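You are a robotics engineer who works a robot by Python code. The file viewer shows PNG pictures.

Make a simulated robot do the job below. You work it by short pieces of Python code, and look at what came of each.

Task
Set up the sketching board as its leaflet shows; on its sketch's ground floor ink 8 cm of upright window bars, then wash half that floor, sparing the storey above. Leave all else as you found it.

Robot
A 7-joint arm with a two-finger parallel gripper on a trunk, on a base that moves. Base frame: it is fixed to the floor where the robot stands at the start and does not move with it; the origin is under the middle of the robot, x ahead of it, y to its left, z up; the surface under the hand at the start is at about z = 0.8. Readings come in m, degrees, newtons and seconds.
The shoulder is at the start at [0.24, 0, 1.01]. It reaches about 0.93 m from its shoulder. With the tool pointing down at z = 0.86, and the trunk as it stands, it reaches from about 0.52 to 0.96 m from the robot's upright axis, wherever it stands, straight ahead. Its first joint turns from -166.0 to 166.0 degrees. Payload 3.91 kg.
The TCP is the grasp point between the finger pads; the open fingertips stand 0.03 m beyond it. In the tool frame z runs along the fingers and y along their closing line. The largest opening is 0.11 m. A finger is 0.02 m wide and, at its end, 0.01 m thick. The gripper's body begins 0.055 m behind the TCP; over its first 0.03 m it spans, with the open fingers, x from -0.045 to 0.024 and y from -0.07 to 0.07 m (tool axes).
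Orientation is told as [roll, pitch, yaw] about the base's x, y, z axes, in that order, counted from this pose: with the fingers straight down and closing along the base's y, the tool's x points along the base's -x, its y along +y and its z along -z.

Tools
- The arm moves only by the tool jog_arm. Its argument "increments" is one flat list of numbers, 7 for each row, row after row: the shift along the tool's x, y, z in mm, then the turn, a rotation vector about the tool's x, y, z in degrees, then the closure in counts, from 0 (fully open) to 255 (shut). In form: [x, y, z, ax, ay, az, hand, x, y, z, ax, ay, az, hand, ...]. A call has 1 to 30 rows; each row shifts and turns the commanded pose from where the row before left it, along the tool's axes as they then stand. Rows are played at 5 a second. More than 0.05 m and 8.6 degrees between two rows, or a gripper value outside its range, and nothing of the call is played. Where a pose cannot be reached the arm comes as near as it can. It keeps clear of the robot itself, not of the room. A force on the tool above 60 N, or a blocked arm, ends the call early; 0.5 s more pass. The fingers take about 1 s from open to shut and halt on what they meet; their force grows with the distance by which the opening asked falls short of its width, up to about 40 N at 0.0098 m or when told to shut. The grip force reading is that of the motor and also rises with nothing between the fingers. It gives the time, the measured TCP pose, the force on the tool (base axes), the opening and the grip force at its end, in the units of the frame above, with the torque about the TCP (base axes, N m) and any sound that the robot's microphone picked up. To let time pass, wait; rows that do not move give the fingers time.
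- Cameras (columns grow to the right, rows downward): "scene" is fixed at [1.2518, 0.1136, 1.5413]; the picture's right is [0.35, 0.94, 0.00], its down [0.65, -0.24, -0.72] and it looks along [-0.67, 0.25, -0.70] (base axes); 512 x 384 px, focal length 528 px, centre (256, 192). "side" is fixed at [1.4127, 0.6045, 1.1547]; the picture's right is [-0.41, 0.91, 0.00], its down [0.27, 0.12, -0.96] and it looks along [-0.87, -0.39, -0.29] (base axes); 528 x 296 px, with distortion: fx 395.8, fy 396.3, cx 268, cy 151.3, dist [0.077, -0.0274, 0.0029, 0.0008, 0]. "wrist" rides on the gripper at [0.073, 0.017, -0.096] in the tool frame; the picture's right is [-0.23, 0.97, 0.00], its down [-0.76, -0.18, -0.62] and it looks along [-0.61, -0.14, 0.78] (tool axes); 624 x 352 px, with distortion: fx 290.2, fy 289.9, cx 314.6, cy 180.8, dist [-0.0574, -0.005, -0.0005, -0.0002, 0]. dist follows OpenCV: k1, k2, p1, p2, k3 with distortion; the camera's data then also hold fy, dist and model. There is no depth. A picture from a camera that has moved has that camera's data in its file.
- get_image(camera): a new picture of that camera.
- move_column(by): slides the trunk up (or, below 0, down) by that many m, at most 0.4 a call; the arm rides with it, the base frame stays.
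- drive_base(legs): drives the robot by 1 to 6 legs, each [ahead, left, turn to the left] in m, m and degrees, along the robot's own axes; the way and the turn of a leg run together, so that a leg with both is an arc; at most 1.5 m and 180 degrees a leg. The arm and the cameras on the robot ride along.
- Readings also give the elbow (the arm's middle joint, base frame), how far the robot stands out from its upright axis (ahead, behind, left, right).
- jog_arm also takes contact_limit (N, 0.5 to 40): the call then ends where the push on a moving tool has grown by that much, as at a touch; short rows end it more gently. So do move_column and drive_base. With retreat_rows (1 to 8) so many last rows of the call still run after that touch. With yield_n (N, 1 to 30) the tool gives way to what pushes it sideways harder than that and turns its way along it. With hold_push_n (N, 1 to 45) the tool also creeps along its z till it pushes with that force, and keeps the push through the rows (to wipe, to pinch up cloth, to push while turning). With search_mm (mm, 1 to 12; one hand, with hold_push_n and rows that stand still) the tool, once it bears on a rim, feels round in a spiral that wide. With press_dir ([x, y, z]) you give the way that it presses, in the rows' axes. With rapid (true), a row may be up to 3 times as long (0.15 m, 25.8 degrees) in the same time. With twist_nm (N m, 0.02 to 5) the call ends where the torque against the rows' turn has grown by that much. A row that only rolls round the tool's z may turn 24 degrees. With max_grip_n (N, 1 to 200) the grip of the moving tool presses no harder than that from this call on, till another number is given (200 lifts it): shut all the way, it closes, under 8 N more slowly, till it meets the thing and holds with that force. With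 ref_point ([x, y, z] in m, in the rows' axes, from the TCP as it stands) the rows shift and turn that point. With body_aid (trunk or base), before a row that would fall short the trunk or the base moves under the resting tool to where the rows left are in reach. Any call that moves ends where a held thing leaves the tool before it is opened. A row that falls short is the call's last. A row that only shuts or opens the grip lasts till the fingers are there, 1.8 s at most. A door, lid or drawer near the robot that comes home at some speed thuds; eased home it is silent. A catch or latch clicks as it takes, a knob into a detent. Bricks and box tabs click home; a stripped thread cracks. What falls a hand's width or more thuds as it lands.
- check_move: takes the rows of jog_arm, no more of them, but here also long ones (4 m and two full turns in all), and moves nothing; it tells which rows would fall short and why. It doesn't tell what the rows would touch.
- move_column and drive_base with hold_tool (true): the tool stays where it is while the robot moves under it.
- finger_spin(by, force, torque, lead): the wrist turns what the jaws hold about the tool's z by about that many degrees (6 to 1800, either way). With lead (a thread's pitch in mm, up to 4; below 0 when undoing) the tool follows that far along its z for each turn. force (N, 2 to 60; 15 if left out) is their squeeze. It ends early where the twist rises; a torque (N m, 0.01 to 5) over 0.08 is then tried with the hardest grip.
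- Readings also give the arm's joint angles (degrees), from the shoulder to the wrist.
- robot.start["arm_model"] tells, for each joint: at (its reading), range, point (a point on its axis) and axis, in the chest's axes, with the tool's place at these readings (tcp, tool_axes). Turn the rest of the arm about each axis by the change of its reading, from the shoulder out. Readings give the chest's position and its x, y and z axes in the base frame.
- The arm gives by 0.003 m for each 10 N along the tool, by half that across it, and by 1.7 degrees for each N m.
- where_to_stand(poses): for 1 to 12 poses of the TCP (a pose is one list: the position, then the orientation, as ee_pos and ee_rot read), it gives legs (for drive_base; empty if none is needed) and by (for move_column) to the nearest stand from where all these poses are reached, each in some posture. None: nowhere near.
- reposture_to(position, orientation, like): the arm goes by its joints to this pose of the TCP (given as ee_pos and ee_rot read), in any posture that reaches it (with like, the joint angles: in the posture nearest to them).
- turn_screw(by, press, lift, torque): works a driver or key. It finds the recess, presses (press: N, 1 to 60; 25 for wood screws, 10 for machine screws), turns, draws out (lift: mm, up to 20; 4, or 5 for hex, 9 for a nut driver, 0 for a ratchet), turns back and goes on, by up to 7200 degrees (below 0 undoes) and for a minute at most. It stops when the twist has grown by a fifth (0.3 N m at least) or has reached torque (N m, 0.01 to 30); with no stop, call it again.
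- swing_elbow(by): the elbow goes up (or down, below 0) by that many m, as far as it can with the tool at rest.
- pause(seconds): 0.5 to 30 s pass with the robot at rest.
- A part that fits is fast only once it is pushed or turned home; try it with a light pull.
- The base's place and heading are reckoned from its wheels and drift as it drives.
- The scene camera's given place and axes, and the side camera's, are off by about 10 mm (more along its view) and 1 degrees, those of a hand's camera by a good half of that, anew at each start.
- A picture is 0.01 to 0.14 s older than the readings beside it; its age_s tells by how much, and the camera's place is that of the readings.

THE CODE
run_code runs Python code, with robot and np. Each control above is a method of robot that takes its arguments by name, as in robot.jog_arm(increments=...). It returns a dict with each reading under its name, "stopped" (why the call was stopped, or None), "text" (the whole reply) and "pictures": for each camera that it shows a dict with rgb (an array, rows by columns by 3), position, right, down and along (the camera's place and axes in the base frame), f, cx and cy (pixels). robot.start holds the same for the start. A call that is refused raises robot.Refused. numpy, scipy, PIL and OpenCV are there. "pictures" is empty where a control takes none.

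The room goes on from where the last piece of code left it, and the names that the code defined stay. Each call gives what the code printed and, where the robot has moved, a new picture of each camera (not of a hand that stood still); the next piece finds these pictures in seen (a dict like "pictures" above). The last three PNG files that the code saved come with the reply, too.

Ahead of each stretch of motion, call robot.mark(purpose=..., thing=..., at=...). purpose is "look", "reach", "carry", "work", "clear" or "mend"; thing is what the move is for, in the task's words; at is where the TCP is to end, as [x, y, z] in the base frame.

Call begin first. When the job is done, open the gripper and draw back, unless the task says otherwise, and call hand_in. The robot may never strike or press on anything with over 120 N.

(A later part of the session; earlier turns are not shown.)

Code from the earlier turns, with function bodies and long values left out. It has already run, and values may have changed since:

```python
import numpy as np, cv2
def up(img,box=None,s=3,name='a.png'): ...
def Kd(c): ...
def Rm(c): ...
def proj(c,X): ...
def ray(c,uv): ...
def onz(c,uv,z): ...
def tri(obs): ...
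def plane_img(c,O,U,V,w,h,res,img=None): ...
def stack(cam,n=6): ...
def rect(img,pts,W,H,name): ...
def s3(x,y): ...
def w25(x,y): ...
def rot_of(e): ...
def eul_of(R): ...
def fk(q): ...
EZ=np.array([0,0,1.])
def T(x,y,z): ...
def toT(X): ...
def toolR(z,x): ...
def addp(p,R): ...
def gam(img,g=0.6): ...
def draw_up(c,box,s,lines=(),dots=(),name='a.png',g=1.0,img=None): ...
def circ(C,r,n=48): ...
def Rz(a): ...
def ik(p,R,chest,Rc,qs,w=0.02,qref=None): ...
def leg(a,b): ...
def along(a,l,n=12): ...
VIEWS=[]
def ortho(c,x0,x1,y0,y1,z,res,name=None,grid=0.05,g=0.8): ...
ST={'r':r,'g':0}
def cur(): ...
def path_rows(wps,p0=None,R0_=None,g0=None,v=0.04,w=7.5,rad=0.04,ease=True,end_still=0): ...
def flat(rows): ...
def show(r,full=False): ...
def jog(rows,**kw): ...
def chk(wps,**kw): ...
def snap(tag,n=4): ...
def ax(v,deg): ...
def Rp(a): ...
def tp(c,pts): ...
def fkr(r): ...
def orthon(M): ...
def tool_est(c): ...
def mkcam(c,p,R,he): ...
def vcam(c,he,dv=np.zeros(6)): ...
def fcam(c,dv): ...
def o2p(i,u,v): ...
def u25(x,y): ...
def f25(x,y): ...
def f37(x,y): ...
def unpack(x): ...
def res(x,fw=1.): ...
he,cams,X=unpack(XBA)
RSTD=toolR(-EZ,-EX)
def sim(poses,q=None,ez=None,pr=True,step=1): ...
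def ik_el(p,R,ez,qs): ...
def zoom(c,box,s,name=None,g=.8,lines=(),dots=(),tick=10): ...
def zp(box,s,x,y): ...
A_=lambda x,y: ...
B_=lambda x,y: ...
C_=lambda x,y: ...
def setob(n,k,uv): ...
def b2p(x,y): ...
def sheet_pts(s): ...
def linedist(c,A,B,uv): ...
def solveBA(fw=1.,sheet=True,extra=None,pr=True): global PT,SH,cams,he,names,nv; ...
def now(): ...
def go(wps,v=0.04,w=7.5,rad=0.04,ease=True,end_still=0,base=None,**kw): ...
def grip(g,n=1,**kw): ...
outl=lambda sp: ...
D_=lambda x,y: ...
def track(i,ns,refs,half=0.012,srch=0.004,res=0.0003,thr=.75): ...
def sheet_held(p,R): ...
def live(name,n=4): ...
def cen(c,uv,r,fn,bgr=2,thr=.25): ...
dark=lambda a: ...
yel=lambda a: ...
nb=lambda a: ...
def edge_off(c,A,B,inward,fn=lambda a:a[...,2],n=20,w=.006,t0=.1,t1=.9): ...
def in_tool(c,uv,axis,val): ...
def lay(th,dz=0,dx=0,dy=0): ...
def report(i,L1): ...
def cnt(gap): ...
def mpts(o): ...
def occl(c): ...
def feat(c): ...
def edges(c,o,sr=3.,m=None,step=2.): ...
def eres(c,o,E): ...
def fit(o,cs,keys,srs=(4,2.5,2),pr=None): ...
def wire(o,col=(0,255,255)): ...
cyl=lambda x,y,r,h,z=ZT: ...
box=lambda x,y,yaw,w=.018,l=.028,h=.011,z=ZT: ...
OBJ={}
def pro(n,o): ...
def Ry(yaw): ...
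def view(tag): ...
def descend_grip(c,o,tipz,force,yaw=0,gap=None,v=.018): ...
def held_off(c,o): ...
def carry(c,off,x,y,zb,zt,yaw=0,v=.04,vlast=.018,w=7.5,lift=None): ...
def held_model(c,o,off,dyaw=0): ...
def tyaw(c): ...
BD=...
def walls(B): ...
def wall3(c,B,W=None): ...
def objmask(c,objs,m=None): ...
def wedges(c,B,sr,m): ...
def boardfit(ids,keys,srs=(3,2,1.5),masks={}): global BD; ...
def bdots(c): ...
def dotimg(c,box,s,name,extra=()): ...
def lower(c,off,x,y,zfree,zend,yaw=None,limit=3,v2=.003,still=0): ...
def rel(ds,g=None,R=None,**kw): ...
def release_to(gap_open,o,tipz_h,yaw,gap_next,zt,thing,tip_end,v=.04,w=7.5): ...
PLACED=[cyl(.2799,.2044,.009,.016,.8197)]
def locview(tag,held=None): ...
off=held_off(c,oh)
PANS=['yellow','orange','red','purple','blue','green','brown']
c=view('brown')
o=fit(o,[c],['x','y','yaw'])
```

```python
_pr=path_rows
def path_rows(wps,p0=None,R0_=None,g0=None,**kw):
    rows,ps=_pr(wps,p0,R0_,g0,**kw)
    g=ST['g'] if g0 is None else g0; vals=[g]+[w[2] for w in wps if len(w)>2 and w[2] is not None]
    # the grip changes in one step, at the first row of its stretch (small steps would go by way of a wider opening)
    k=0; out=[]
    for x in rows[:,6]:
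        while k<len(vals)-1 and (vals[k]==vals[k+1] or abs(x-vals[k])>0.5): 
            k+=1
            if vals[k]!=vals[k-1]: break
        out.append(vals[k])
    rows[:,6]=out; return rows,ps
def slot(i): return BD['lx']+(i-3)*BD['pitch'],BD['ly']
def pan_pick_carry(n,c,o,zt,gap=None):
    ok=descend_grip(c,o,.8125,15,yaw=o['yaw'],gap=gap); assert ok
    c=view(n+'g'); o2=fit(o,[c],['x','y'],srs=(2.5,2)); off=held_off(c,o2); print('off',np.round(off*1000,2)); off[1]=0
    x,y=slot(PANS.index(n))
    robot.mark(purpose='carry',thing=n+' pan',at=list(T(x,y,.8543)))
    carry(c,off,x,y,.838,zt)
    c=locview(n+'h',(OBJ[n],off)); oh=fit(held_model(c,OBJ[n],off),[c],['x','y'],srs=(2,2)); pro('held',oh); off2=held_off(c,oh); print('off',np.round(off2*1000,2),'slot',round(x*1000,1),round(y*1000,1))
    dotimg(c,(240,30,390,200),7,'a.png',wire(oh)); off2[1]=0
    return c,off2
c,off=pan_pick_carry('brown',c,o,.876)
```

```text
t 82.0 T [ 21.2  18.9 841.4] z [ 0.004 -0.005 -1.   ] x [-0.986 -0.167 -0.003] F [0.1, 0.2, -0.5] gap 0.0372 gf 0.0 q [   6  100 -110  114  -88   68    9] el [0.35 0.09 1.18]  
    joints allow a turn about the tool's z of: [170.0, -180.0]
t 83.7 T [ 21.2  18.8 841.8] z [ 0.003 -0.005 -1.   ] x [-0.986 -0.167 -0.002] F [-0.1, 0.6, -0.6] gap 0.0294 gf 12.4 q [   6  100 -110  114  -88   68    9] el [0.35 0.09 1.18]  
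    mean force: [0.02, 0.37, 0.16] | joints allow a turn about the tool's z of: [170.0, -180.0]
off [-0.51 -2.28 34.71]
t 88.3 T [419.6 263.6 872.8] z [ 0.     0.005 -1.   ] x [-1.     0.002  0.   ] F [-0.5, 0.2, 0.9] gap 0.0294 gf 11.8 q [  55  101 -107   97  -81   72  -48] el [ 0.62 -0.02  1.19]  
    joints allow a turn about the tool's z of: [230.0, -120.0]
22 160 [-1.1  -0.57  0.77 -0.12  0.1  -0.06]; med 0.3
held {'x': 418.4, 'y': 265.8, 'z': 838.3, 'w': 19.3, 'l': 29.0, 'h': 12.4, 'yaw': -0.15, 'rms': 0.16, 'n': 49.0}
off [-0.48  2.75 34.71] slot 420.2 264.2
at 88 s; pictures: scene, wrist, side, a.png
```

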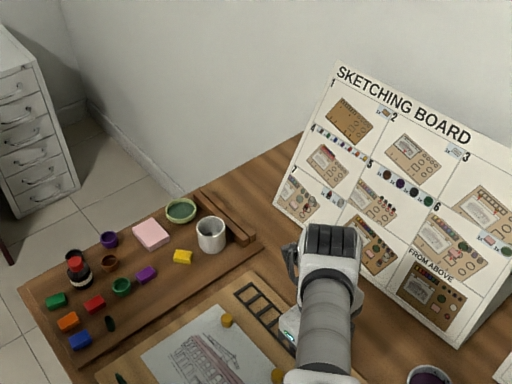

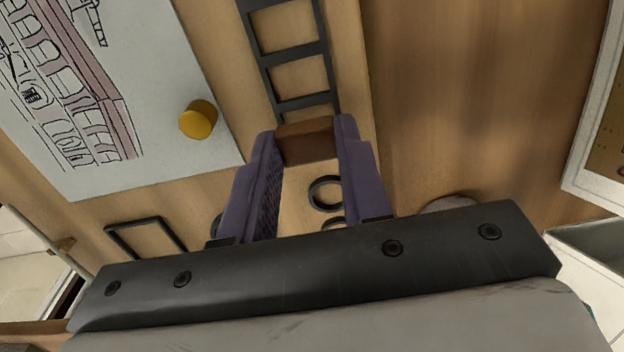

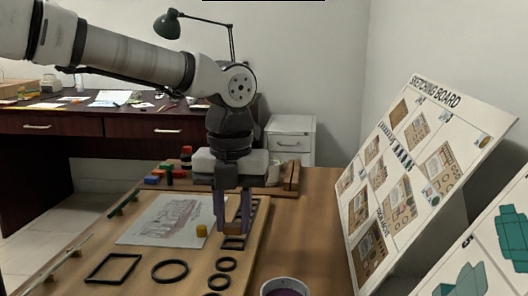

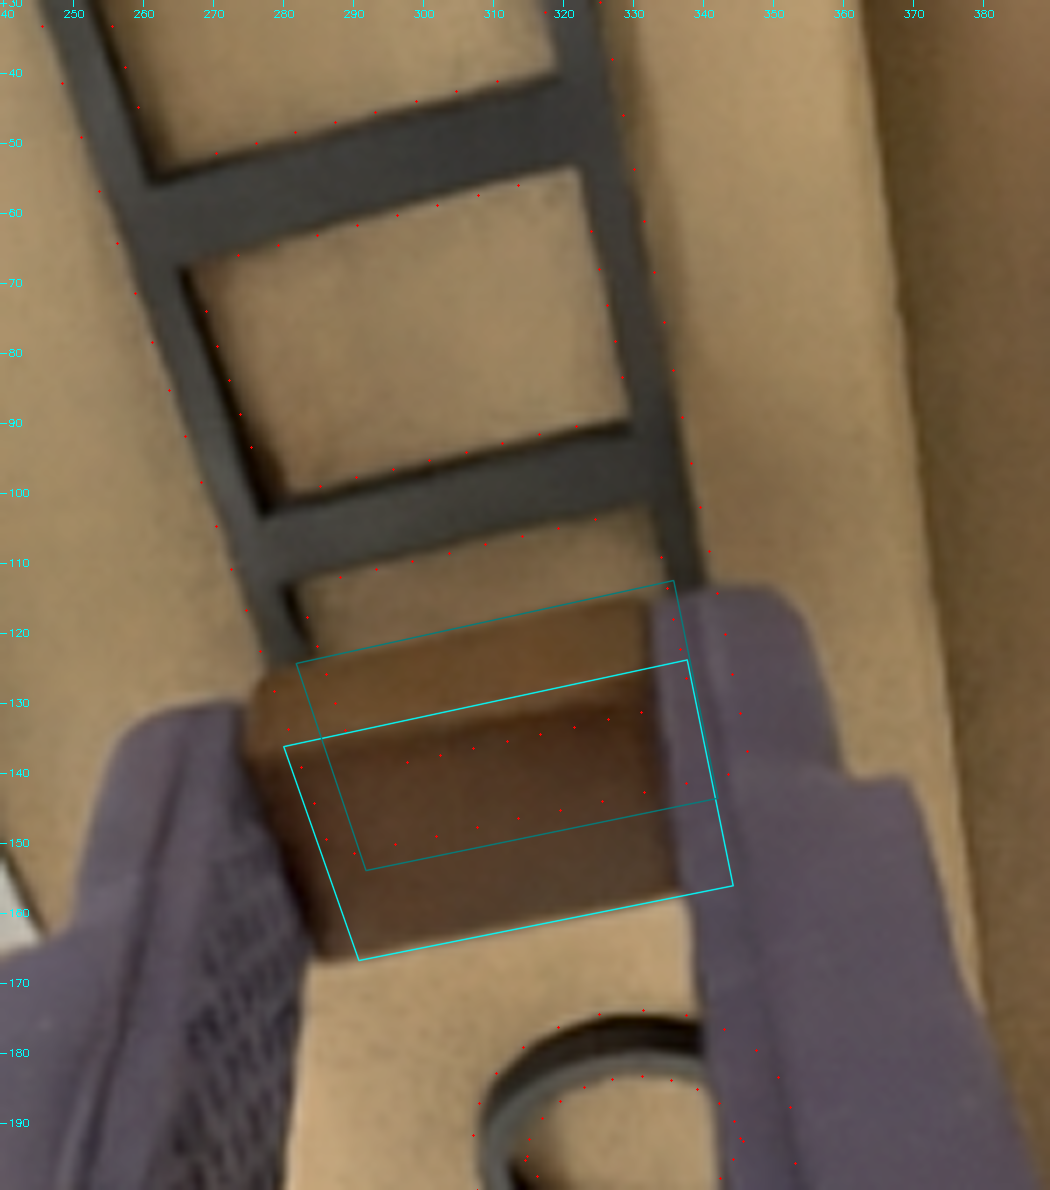

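```python
def seat(n,c,off,x,y,yaw=0,model=None,zmid=.8265,limit=3,zend=.8155,bias=(0,0)):
    model=model or OBJ[n]; R=Ry(yaw); p0,Ra=c['tp'],c['tR']
    zb=toT(p0+Ra@off)[2]; tgt=lambda z:T(x+bias[0],y+bias[1],z)-R@off
    rows,ps=path_rows([(tgt(zmid+(zb-zmid)*.4),R,255,.006),(tgt(zmid),R,255,.004)],p0,Ra,rad=.002); ST['aim']=ps[-1]
    r=jog(rows); c=locview(n+'m',(model,off)); h=toT(c['tp']+c['tR']@off); print('mid',np.round((h-[x,y,0])*1000,2),'yaw',round(tyaw(c)-yaw,2))
    p0,Ra=c['tp'],c['tR']
    rows,ps=path_rows([(tgt(h[2]-.002),R,255,.002),(tgt(zend),R,255,.0025)],p0,Ra,rad=.001,ease=False,end_still=2); ST['aim']=ps[-1]
    r=jog(rows,contact_limit=limit); c=locview(n+'s',(model,off)); h=toT(c['tp']+c['tR']@off); print('end',np.round((h-[x,y,0])*1000,2),'M',r['moment'])
    return c,h
x,y=slot(6); c,h=seat('brown',c,off,x,y)
dotimg(c,(240,30,390,200),7,'a.png',wire(held_model(c,OBJ['brown'],off)))
```

```text
t 89.6 T [422.4 265.6 861.3] z [ 0.     0.005 -1.   ] x [-1.     0.002  0.   ] F [-0.1, 0.2, -0.8] gap 0.0294 gf 11.9 q [  54  100 -108   96  -82   71  -49] el [ 0.62 -0.02  1.18]  
    joints allow a turn about the tool's z of: [230.0, -120.0]
23 130 [-1.11 -0.37  0.3  -0.06  0.07 -0.02]; med 0.32
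mid [  1.05   0.95 826.25] yaw -0.12
t 91.2 T [420.6 264.4 854. ] z [ 0.007 -0.002 -1.   ] x [-1.    -0.004 -0.007] F [1.0, 0.3, -0.2] gap 0.0294 gf 11.8 q [  54   99 -109   95  -82   71  -49] el [ 0.62 -0.01  1.17] STOP stopped in row 6: the force on the tool changed by as much as was asked; the commanded pose now lies on the row's line, as far along as the tool got
    joints allow a turn about the tool's z of: [230.0, -120.0] | stopped in row 6: the force on the tool changed by as much as was asked; the commanded pose now lies on the row's line, as far along as the tool got
24 121 [-1.57  0.06  0.34 -0.07  0.07  0.01]; med 0.34
end [  0.03   0.15 819.63] M [-0.02, -0.04, -0.01]
at 91 s; pictures: scene, wrist, side, a.png
```

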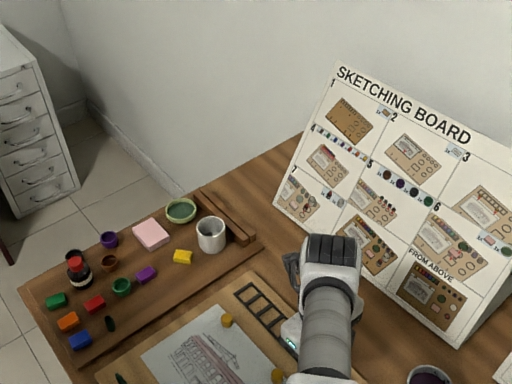

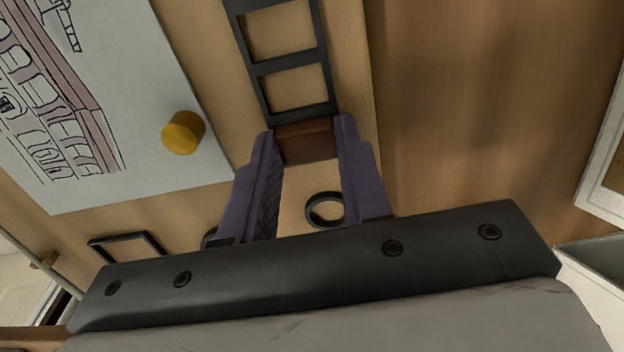

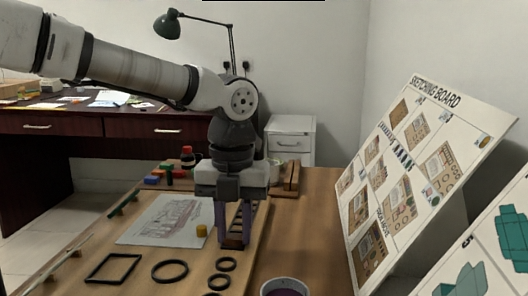

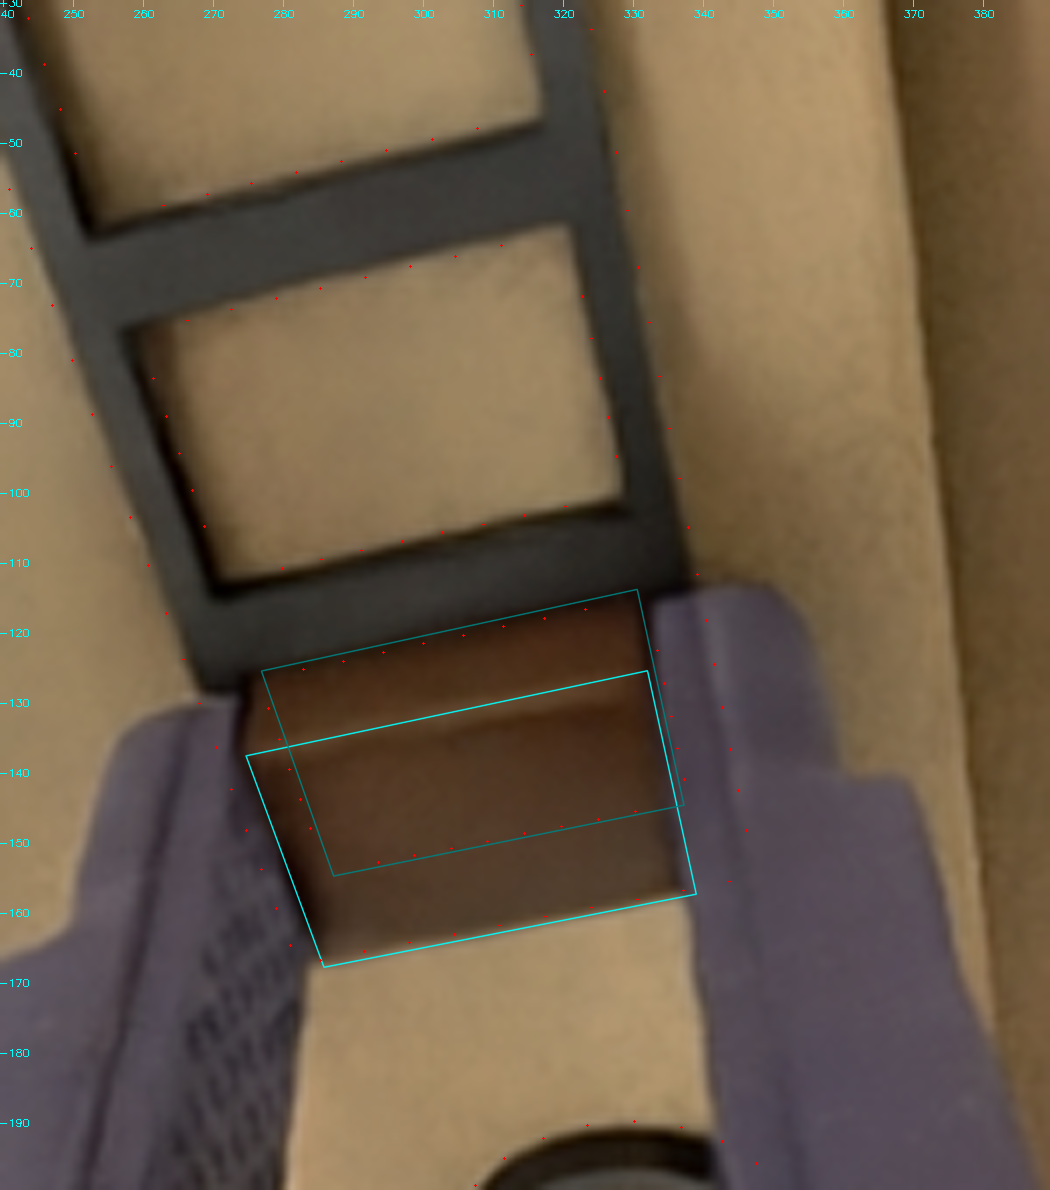

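```python
r=rel([(0,0,-1.4)]*4+[(0,0,0)]*2)
c=locview('brownp',(OBJ['brown'],off)); h=toT(c['tp']+c['tR']@off); print(np.round((h-[x,y,0])*1000,2))
```

```text
t 92.7 T [420.1 265.6 851.3] z [ 0.005  0.    -1.   ] x [-1.    -0.005 -0.005] F [1.6, -1.6, 7.2] gap 0.0294 gf 11.8 q [  54   99 -109   95  -83   71  -49] el [ 0.62 -0.01  1.17]  
    mean force: [1.35, -0.81, 5.97] | joints allow a turn about the tool's z of: [230.0, -120.0]
25 119 [-0.57 -0.1   0.36 -0.    0.06 -0.03]; med 0.32
[ -0.17   0.31 817.33]
at 93 s; pictures: scene, wrist, side
```

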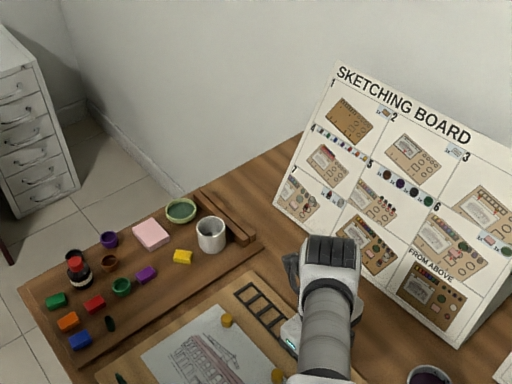

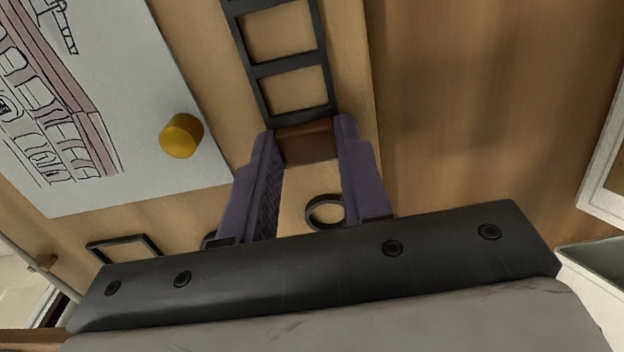

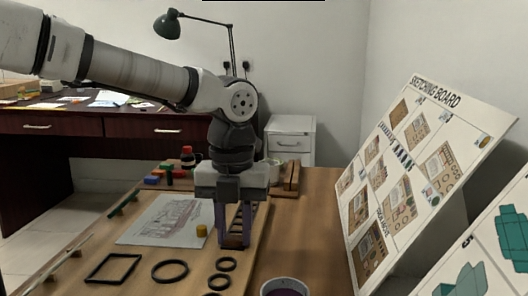

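```python
r=rel([(0,0,-1.3)]*2+[(0,0,0)]*2)
```

```text
t 93.7 T [420.1 265.6 851.4] z [ 0.007  0.    -1.   ] x [-1.    -0.007 -0.007] F [3.2, -2.1, 10.4] gap 0.0294 gf 12.3 q [  54   99 -109   95  -83   71  -49] el [ 0.62 -0.01  1.17]  
    mean force: [3.91, -2.48, 11.01] | joints allow a turn about the tool's z of: [230.0, -120.0]
at 94 s; pictures: scene, wrist, side
```

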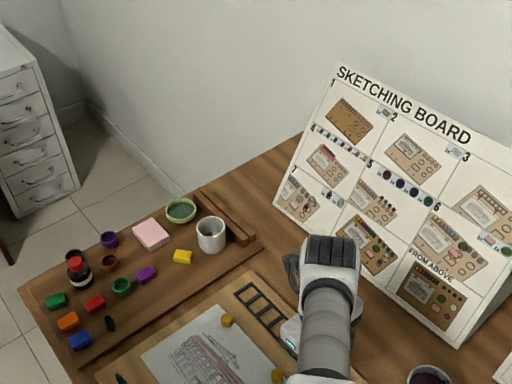

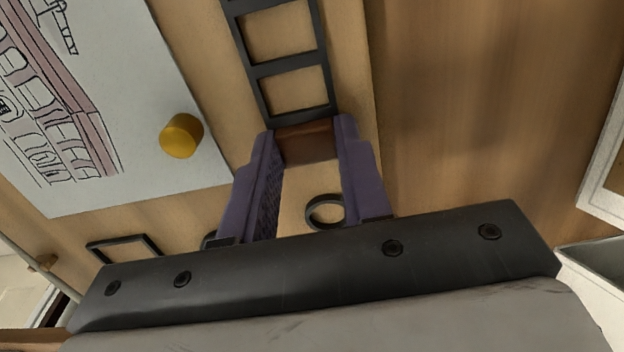

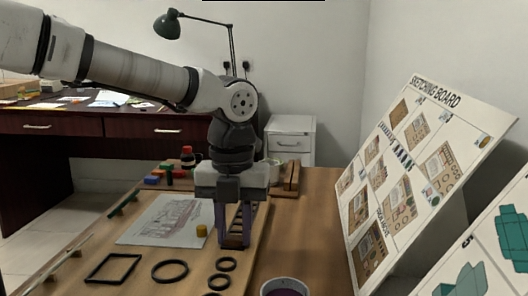

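```python
rel([(0,0,2.4),(0,0,2.0)])
def placed_pan(n): x,y=slot(PANS.index(n)); PLACED.append(box(x,y,0,.02,.03,.012,.8183))
placed_pan('brown')
o=OBJ['green']
release_to(.037,o,.853,o['yaw'],.037,.880,'green pan',.8125)
c=view('green'); o=fit(o,[c],['x','y','yaw']); pro('green',o)
bcap=fit(cyl(.0506,.0683,.0105,.015,.848),[cams[i] for i in(0,4,5,'sc')],['x','y','r','h','z']); pro('bcap',bcap)
bbody=cyl(bcap['x'],bcap['y'],.019,.028); 
zoom(c,(230,40,470,200),6,'a.png',lines=wire(o)+wire(bcap)+wire(bbody,(255,255,0)))
zoom(cams[5],(30,120,130,200),10,'b.png',lines=wire(bcap)+wire(bbody,(255,255,0)))
zoom(cams['sd'],(165,138,215,175),20,'c.png',lines=wire(bcap)+wire(bbody,(255,255,0)))
```

```text
t 94.3 T [420.  265.6 851.4] z [ 0.009 -0.002 -1.   ] x [-1.    -0.005 -0.009] F [1.8, -2.9, 1.7] gap 0.0294 gf 12.2 q [  54   99 -109   95  -83   71  -49] el [ 0.62 -0.01  1.17]  
    joints allow a turn about the tool's z of: [230.0, -120.0]
t 95.6 T [419.7 265.7 850.9] z [ 0.009 -0.005 -1.   ] x [-1.    -0.007 -0.009] F [0.4, -2.2, -0.5] gap 0.0376 gf 11.6 q [  54   99 -109   95  -82   71  -49] el [ 0.62 -0.01  1.17]  
    mean force: [0.98, -1.74, 0.86] | joints allow a turn about the tool's z of: [230.0, -120.0]
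t 96.4 T [419.8 266.4 863.1] z [ 0.007 -0.003 -1.   ] x [-1.    -0.009 -0.007] F [0.8, -0.2, -0.9] gap 0.0373 gf 0.1 q [  54  100 -108   96  -82   72  -49] el [ 0.62 -0.02  1.18] STOP stopped in row 3: the held thing left the tool; the commanded pose is now the measured one
    joints allow a turn about the tool's z of: [230.0, -120.0] | stopped in row 3: the held thing left the tool; the commanded pose is now the measured one
green {'x': 63.6, 'y': 15.3, 'z': 807.0, 'w': 19.3, 'l': 29.0, 'h': 12.4, 'yaw': -11.29, 'rms': 0.0, 'n': 3.0}
bcap {'x': 50.8, 'y': 67.7, 'z': 849.3, 'r': 11.6, 'h': 14.4, 'rms': 0.2, 'n': 138.0}
at 96 s; pictures: scene, wrist, side, a.png, b.png, c.png
```

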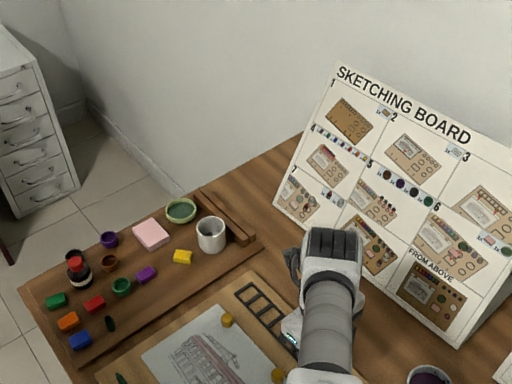

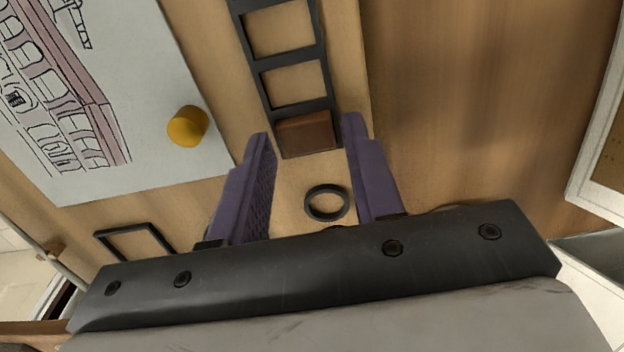

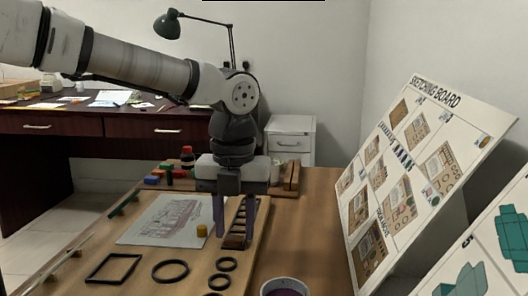

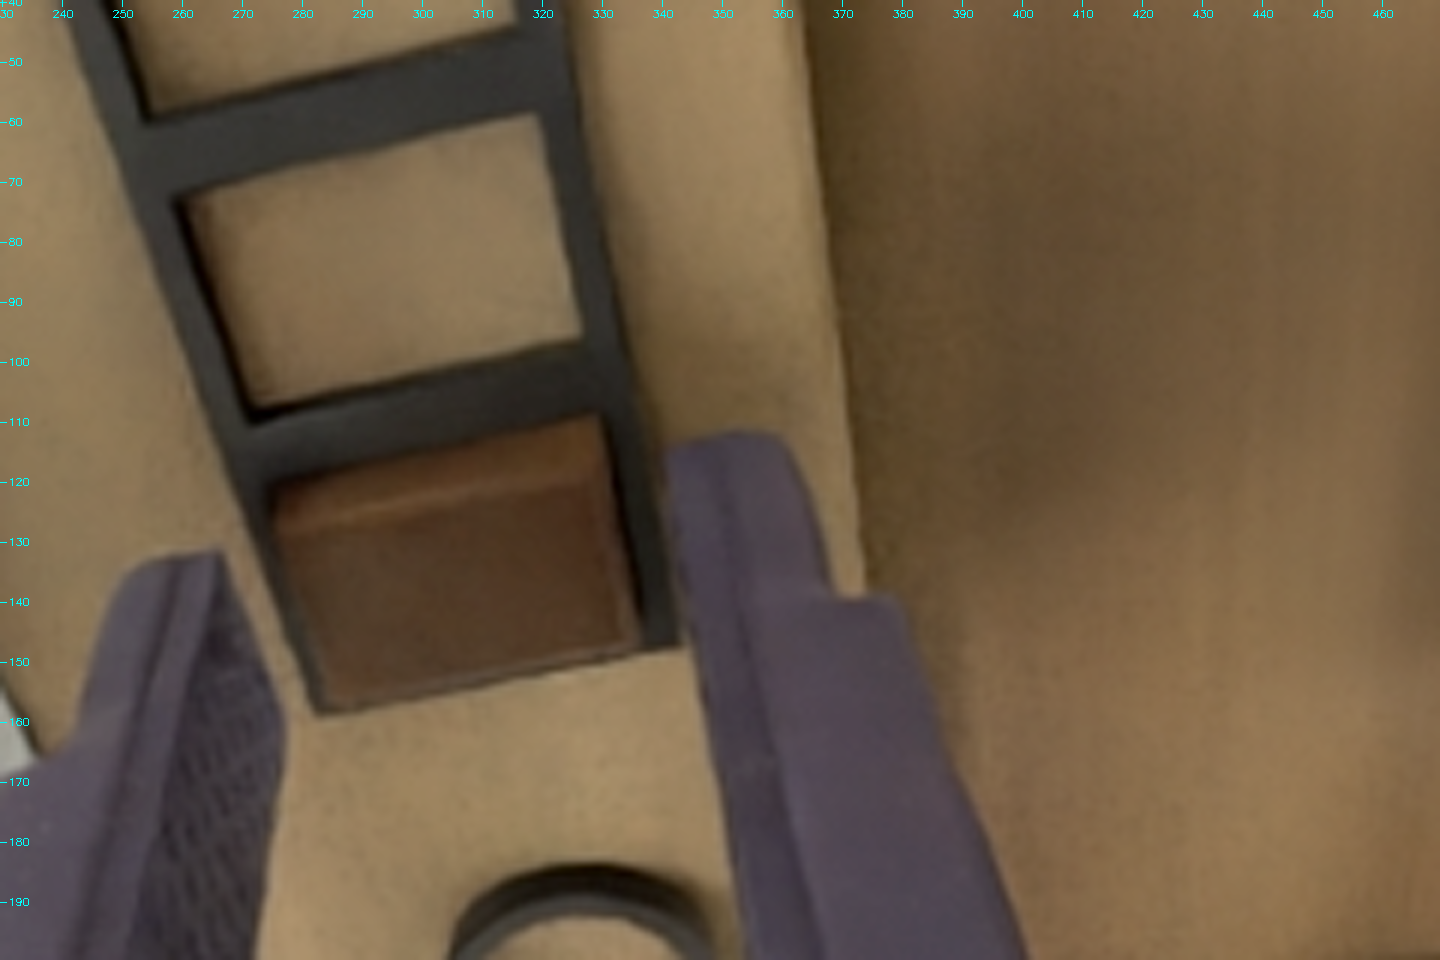

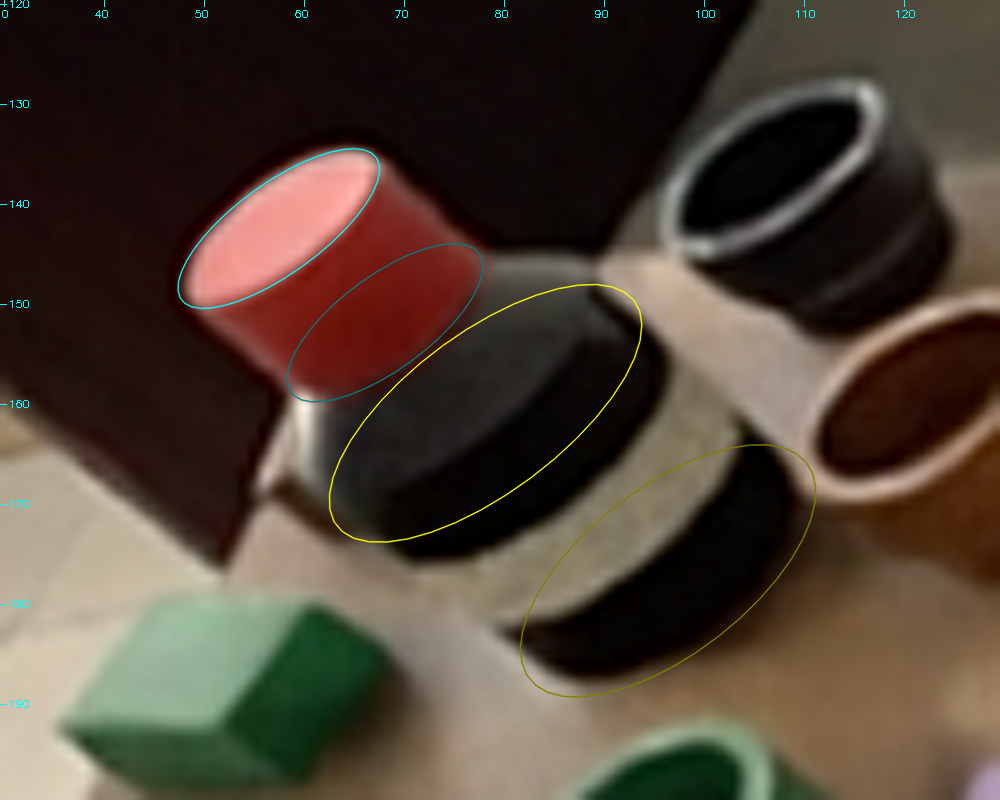

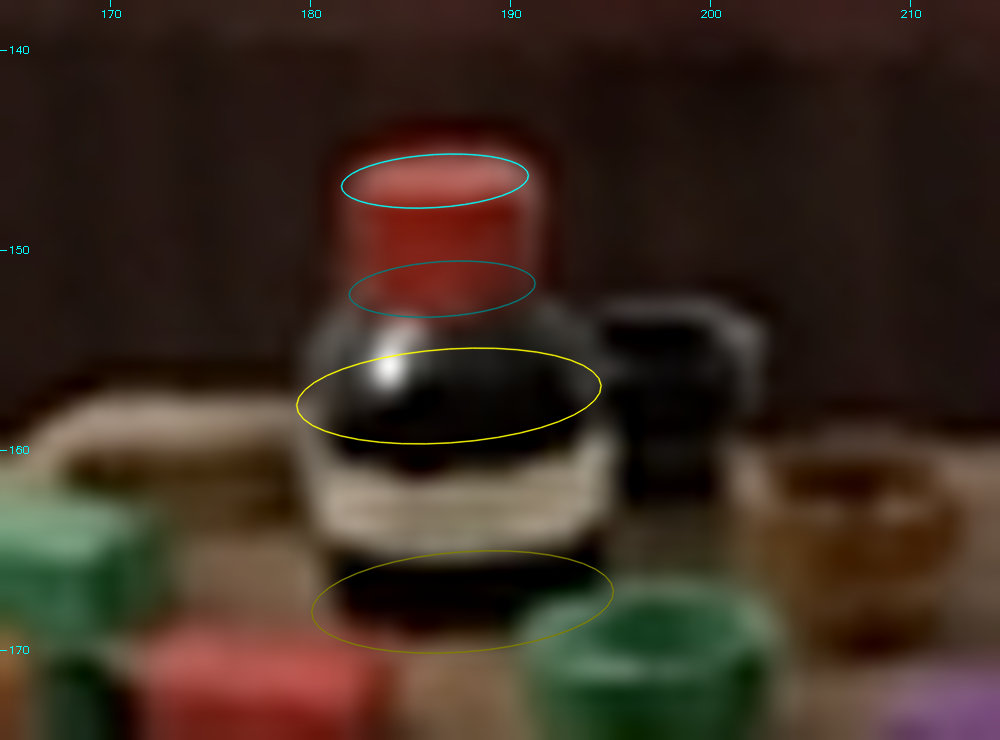

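```python
i=len(VIEWS)-1; c=boardfit([i],[],masks={i:objmask(cams[i],PLACED)})[i]
pb=dict(PLACED[-1]); pb.update(z=.8235,h=.007,w=.0196,l=.0296); pro('brown placed',fit(pb,[c],['x','y','h','yaw'],srs=(2,2)))
def goto(o,tipz_h,yaw,gap_next,zt,thing,tip_end,v=.04,w=7.5,g=None):
    p0,Ra=now(); g=ST['g']
    robot.mark(purpose='reach',thing=thing,at=list(T(o['x'],o['y'],tip_end+.03))); ST['thing']=thing
    R=Ry(yaw); a=p0.copy(); a[2]=zt+.03; b=T(o['x'],o['y'],max(zt,tipz_h+.008)+.03); e=T(o['x'],o['y'],tipz_h+.03)
    rows,ps=path_rows([(a,Ra,g,.022),(b,R,cnt(gap_next),v),(e,R,cnt(gap_next),.018)],p0,Ra,rad=.018,w=w); ST['aim']=ps[-1]
    return jog(rows)
def release_to(gap_open,o,*a,**k):
    p0,Ra=now(); robot.mark(purpose='clear',thing=ST.get('thing',''),at=list(p0+.03*EZ)); grip(cnt(gap_open)); return goto(o,*a,**k)
o=OBJ['green']; r=goto(o,.853,o['yaw'],.037,.880,'green pan',.8145)
c=view('green'); o=fit(o,[c],['x','y','yaw']); pro('green',o)
zoom(c,(230,40,470,200),6,'a.png',lines=wire(o)+wire(bcap)+wire(bbody,(255,255,0)))
```

```text
26 140 [-0.84 -0.87 -0.09 -0.08  0.04 -0.04]; med 0.29
brown placed {'x': 419.4, 'y': 264.5, 'z': 823.5, 'w': 19.6, 'l': 29.6, 'h': 8.4, 'yaw': 0.46, 'rms': 0.17, 'n': 75.0}
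t 100.1 T [ 62.6  14.6 881. ] z [ 0.     0.002 -1.   ] x [-0.981  0.194  0.   ] F [0.1, 0.0, 0.2] gap 0.0373 gf 0.0 q [  14  106 -106  122  -85   68   29] el [0.4  0.08 1.22]  
    joints allow a turn about the tool's z of: [140.0, -200.0]
green {'x': 62.7, 'y': 13.7, 'z': 807.0, 'w': 19.3, 'l': 29.0, 'h': 12.4, 'yaw': -10.77, 'rms': 0.33, 'n': 77.0}
at 100 s; pictures: scene, wrist, side, a.png
```

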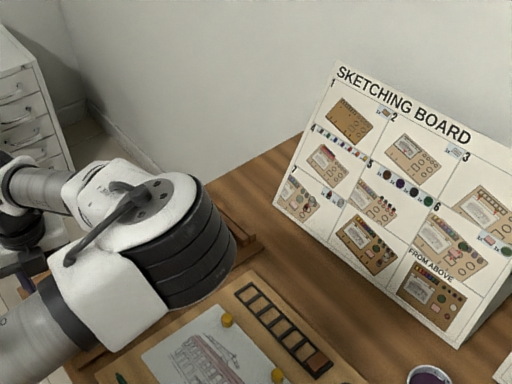

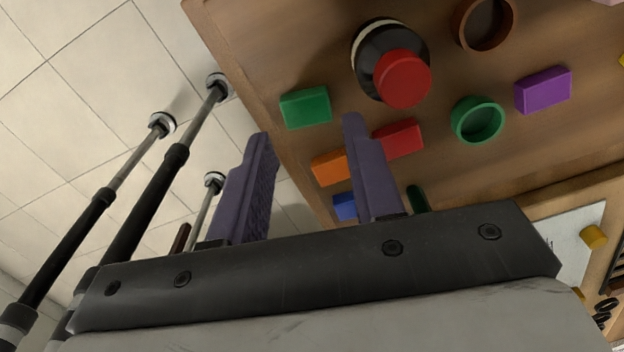

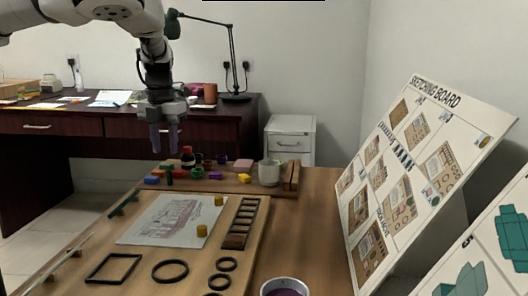

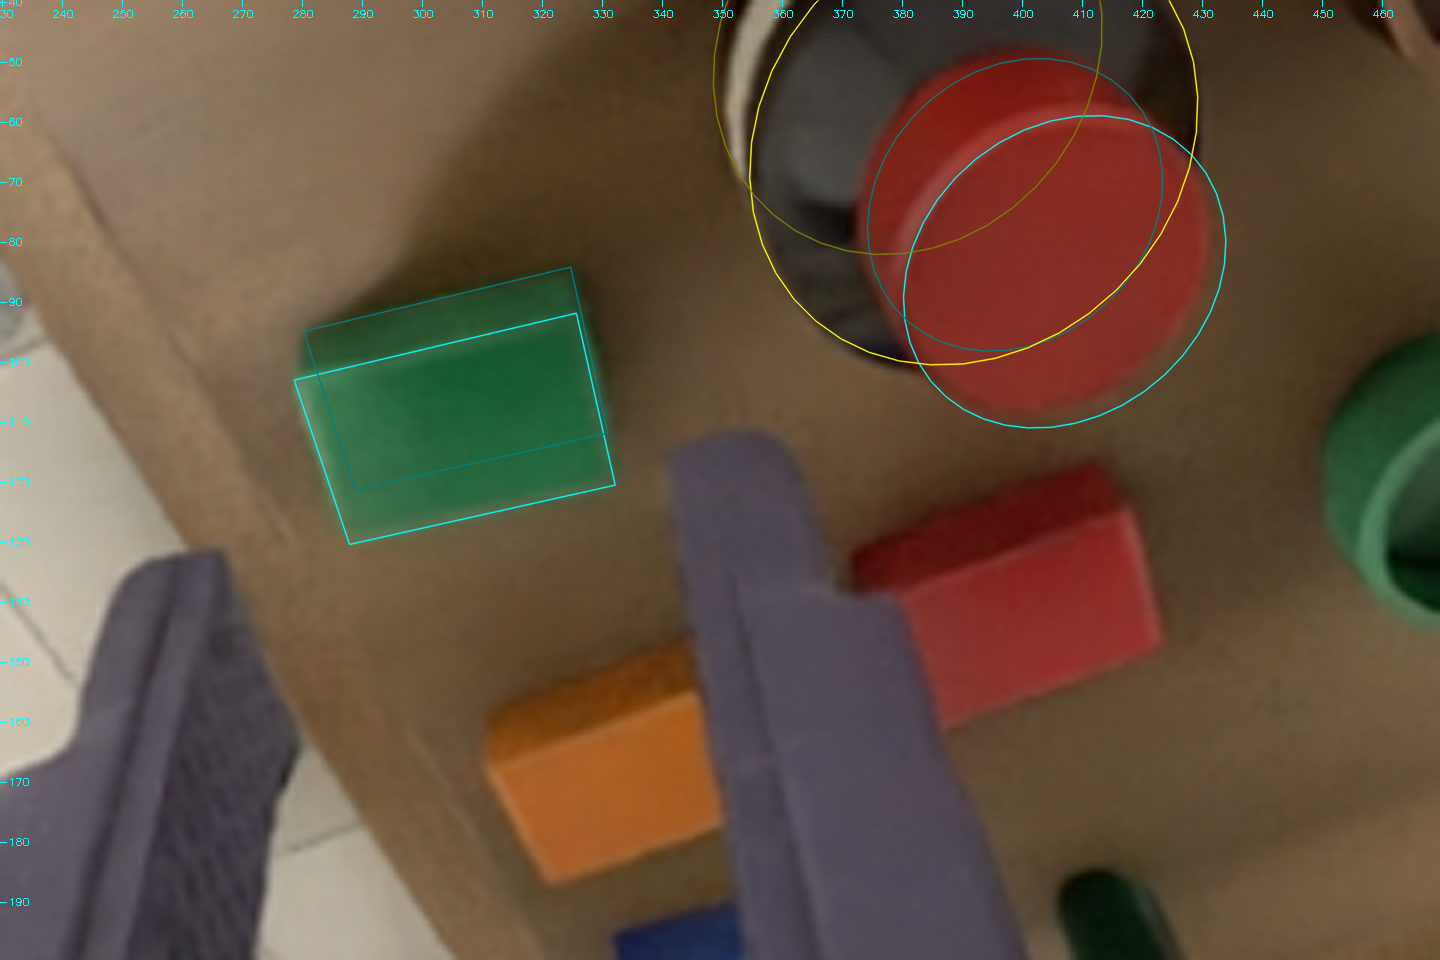

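```python
def pan_pick_carry(n,c,o,zt,gap=None):
    ok=descend_grip(c,o,.8138,15,yaw=o['yaw'],gap=gap); assert ok
    assert abs(ST['r']['finger_gap']-.0295)<.002
    c=view(n+'g'); o2=fit(o,[c],['x','y'],srs=(2.5,2)); off=held_off(c,o2); print('off',np.round(off*1000,2)); off[1]=0
    x,y=slot(PANS.index(n))
    robot.mark(purpose='carry',thing=n+' pan',at=list(T(x,y,.8555)))
    carry(c,off,x,y,.838,zt); assert not ST['r']['stopped']
    c=locview(n+'h',(OBJ[n],off)); oh=fit(held_model(c,OBJ[n],off),[c],['x'],srs=(2,2)); off2=held_off(c,oh); print('off',np.round(off2*1000,2),'rms',round(oh['rms'],2))
    off2[1]=0
    return c,off2
def pan_seat(n,c,off):
    x,y=slot(PANS.index(n)); c,h=seat(n,c,off,x,y,limit=7,zend=.8158)
    dotimg(c,(240,30,390,200),6,'a.png',wire(held_model(c,OBJ[n],off))); return c,h
c,off=pan_pick_carry('green',c,o,.876)
c,h=pan_seat('green',c,off)
```

```text
t 101.1 T [ 63.1  14.4 846.3] z [ 0.002 -0.    -1.   ] x [-0.983  0.186 -0.002] F [-0.3, 1.0, -0.1] gap 0.0373 gf 0.0 q [  12  103 -110  121  -89   66   30] el [0.38 0.09 1.19]  
    joints allow a turn about the tool's z of: [140.0, -200.0]
t 102.6 T [ 63.   14.4 846. ] z [ 0.     0.002 -1.   ] x [-0.983  0.186 -0.   ] F [0.3, 1.2, -0.3] gap 0.0293 gf 11.9 q [  12  103 -110  121  -89   66   30] el [0.38 0.09 1.19]  
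    mean force: [0.07, -0.25, 0.37] | joints allow a turn about the tool's z of: [140.0, -200.0]
off [-0.42 -0.31 37.32]
t 106.5 T [392.2 263.9 876.1] z [ 0.002 -0.002 -1.   ] x [-1.     0.007 -0.002] F [0.5, -0.9, -0.5] gap 0.0293 gf 12.3 q [  52  101 -107   97  -81   72  -45] el [ 0.61 -0.01  1.18]  
    joints allow a turn about the tool's z of: [230.0, -120.0]
29 116 [-0.38 -0.63  0.09 -0.    0.07 -0.07]; med 0.34
off [-0.53  0.   37.32] rms 0.15
t 107.7 T [393.5 265.  863.5] z [ 0.  0. -1.] x [-1.    -0.002  0.   ] F [-0.3, -0.3, -0.3] gap 0.0293 gf 12.0 q [  52  100 -108   96  -82   72  -46] el [ 0.61 -0.    1.18]  
    joints allow a turn about the tool's z of: [230.0, -120.0]
30 81 [-0.76 -1.24 -0.02 -0.    0.07  0.  ]; med 0.37
mid [ -0.1   -0.33 826.13] yaw 0.1
t 109.3 T [394.5 263.9 854.6] z [ 0.002  0.002 -1.   ] x [-1.    -0.005 -0.002] F [-0.5, -0.1, 2.0] gap 0.0293 gf 12.3 q [  52   99 -108   96  -83   71  -46] el [ 0.61 -0.    1.17]  
    mean force: [-1.23, -0.83, 2.38] | joints allow a turn about the tool's z of: [230.0, -120.0] | heard: snap
31 75 [-0.93  0.09  0.29 -0.    0.03 -0.  ]; med 0.42
end [  0.51  -0.04 817.29] M [0.01, 0.03, -0.01]
at 109 s; pictures: scene, wrist, side, a.png
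```

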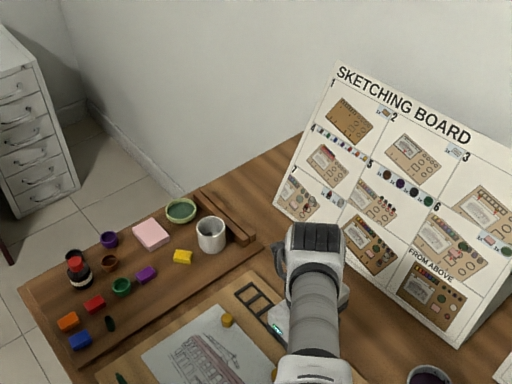

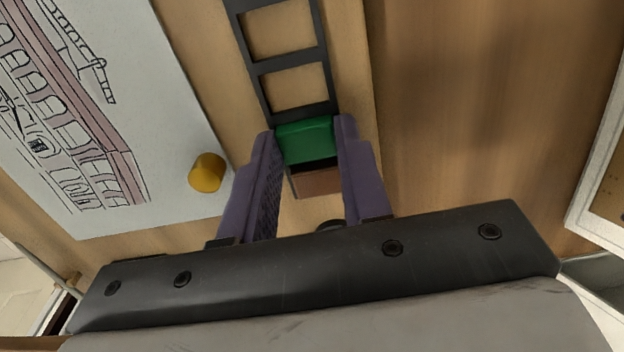

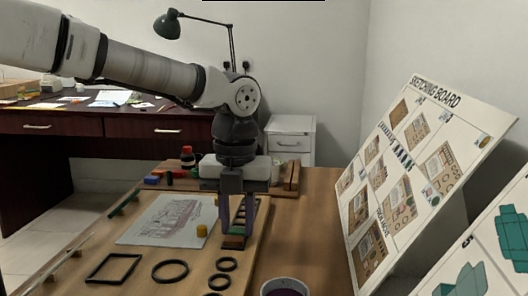

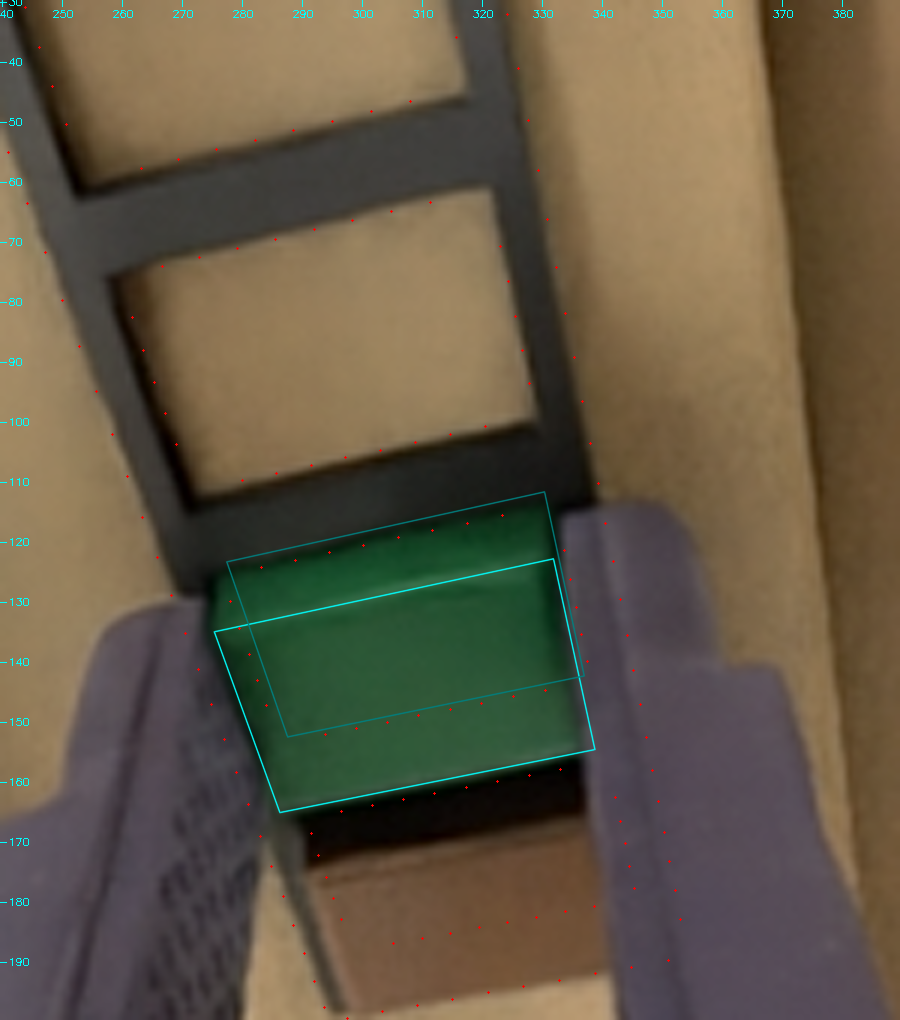

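```python
placed_pan('green')
p0,Ra=c['tp'],c['tR']; robot.mark(purpose='clear',thing='green pan',at=list(p0+.014*EZ)); grip(cnt(.040))
x,y=slot(6); robot.mark(purpose='mend',thing='brown pan',at=list(T(x,y,.8605)))
p0=p0-.001*EZ
rows,ps=path_rows([(T(slot(5)[0],y,.870),RSTD,cnt(.040),.008),(T(x,y,.868),RSTD,cnt(.006),.007),(T(x,y,.865),RSTD,cnt(.006),.002)],p0,Ra,rad=.004,end_still=1); ST['aim']=ps[-1]
r=jog(rows)
c=view('brownpress'); print(np.round(toT(c['tp'])*1000,1))
zoom(c,(240,70,390,200),7,'a.png')
```

```text
t 110.1 T [395.1 264.7 853.9] z [ 0.002  0.002 -1.   ] x [-1.    -0.002 -0.002] F [-0.3, -0.5, 0.8] gap 0.0401 gf 0.0 q [  52   99 -109   96  -83   71  -46] el [ 0.61 -0.    1.17]  
    mean force: [-0.83, 0.26, 1.85] | joints allow a turn about the tool's z of: [230.0, -120.0]
t 112.6 T [421.8 264.8 864.6] z [-0.003  0.004 -1.   ] x [-1.     0.003  0.003] F [0.9, 0.2, 0.1] gap 0.0109 gf 0.4 q [  54  100 -108   96  -82   72  -49] el [ 0.62 -0.01  1.18]  
    joints allow a turn about the tool's z of: [230.0, -120.0]
[421.6 265.3 864.2]
at 113 s; pictures: scene, wrist, side, a.png
```

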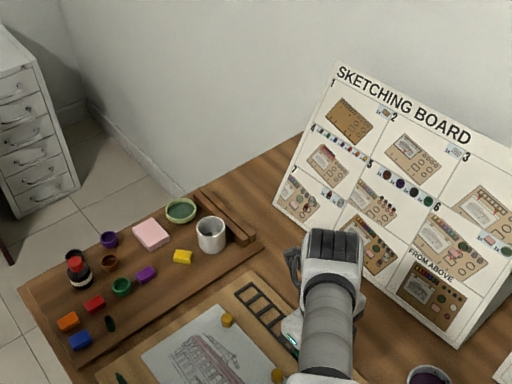

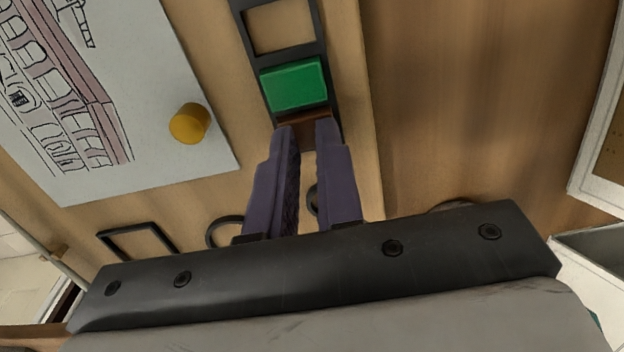

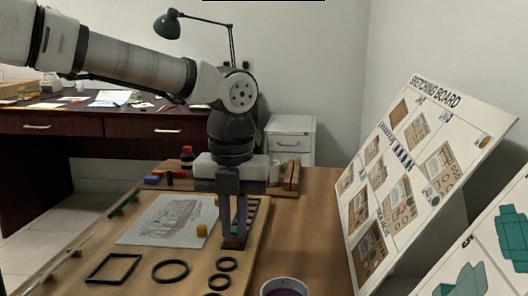

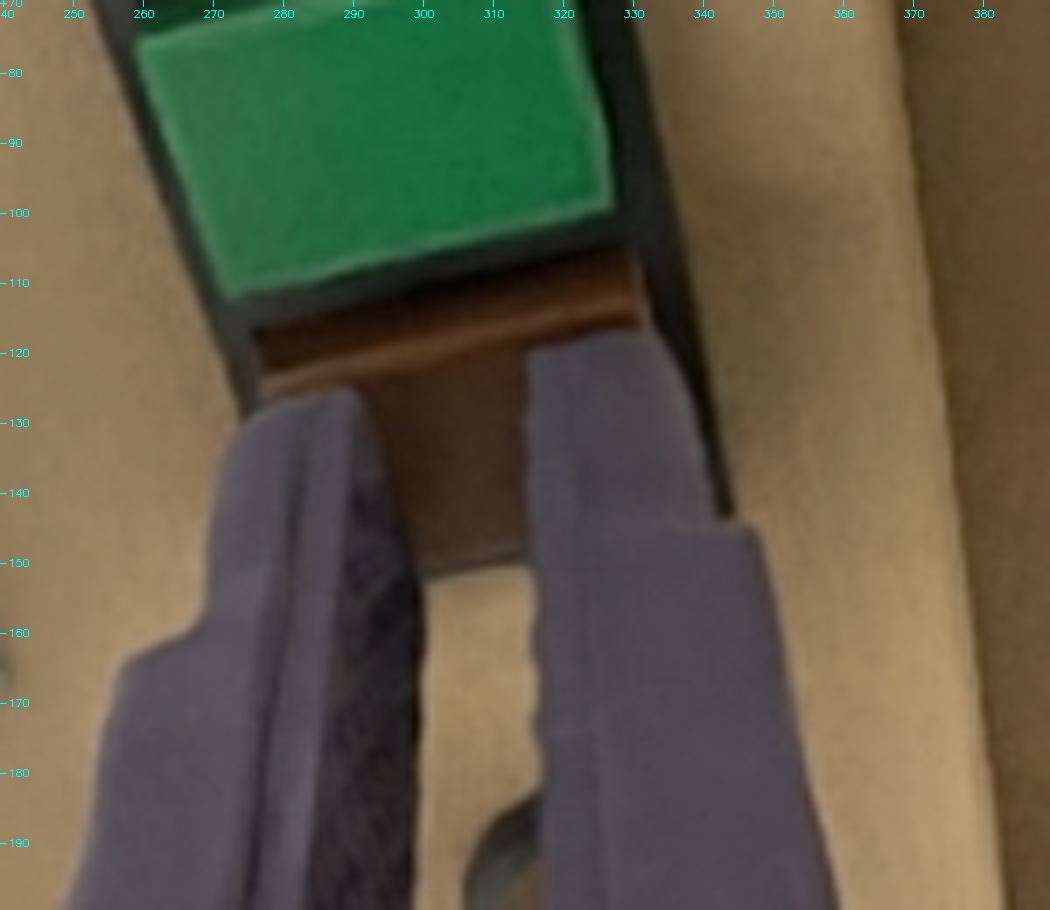

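```python
r=rel([(-.5,-.4,-1.5),(-.5,-.4,-1.5)]+[(0,0,-1.3)]*4+[(0,0,0)]*2)
c=view('brownpress2'); print(np.round(toT(c['tp'])*1000,1))
```

```text
t 114.3 T [420.9 263.1 861.9] z [-0.002  0.002 -1.   ] x [-1.     0.005  0.002] F [2.3, -1.8, 6.7] gap 0.0061 gf 0.4 q [  54  100 -108   96  -82   71  -48] el [ 0.62 -0.02  1.18]  
    mean force: [2.08, -1.98, 6.72] | joints allow a turn about the tool's z of: [230.0, -120.0] | heard: snap
[421.  262.9 860.8]
at 114 s; pictures: scene, wrist, side
```

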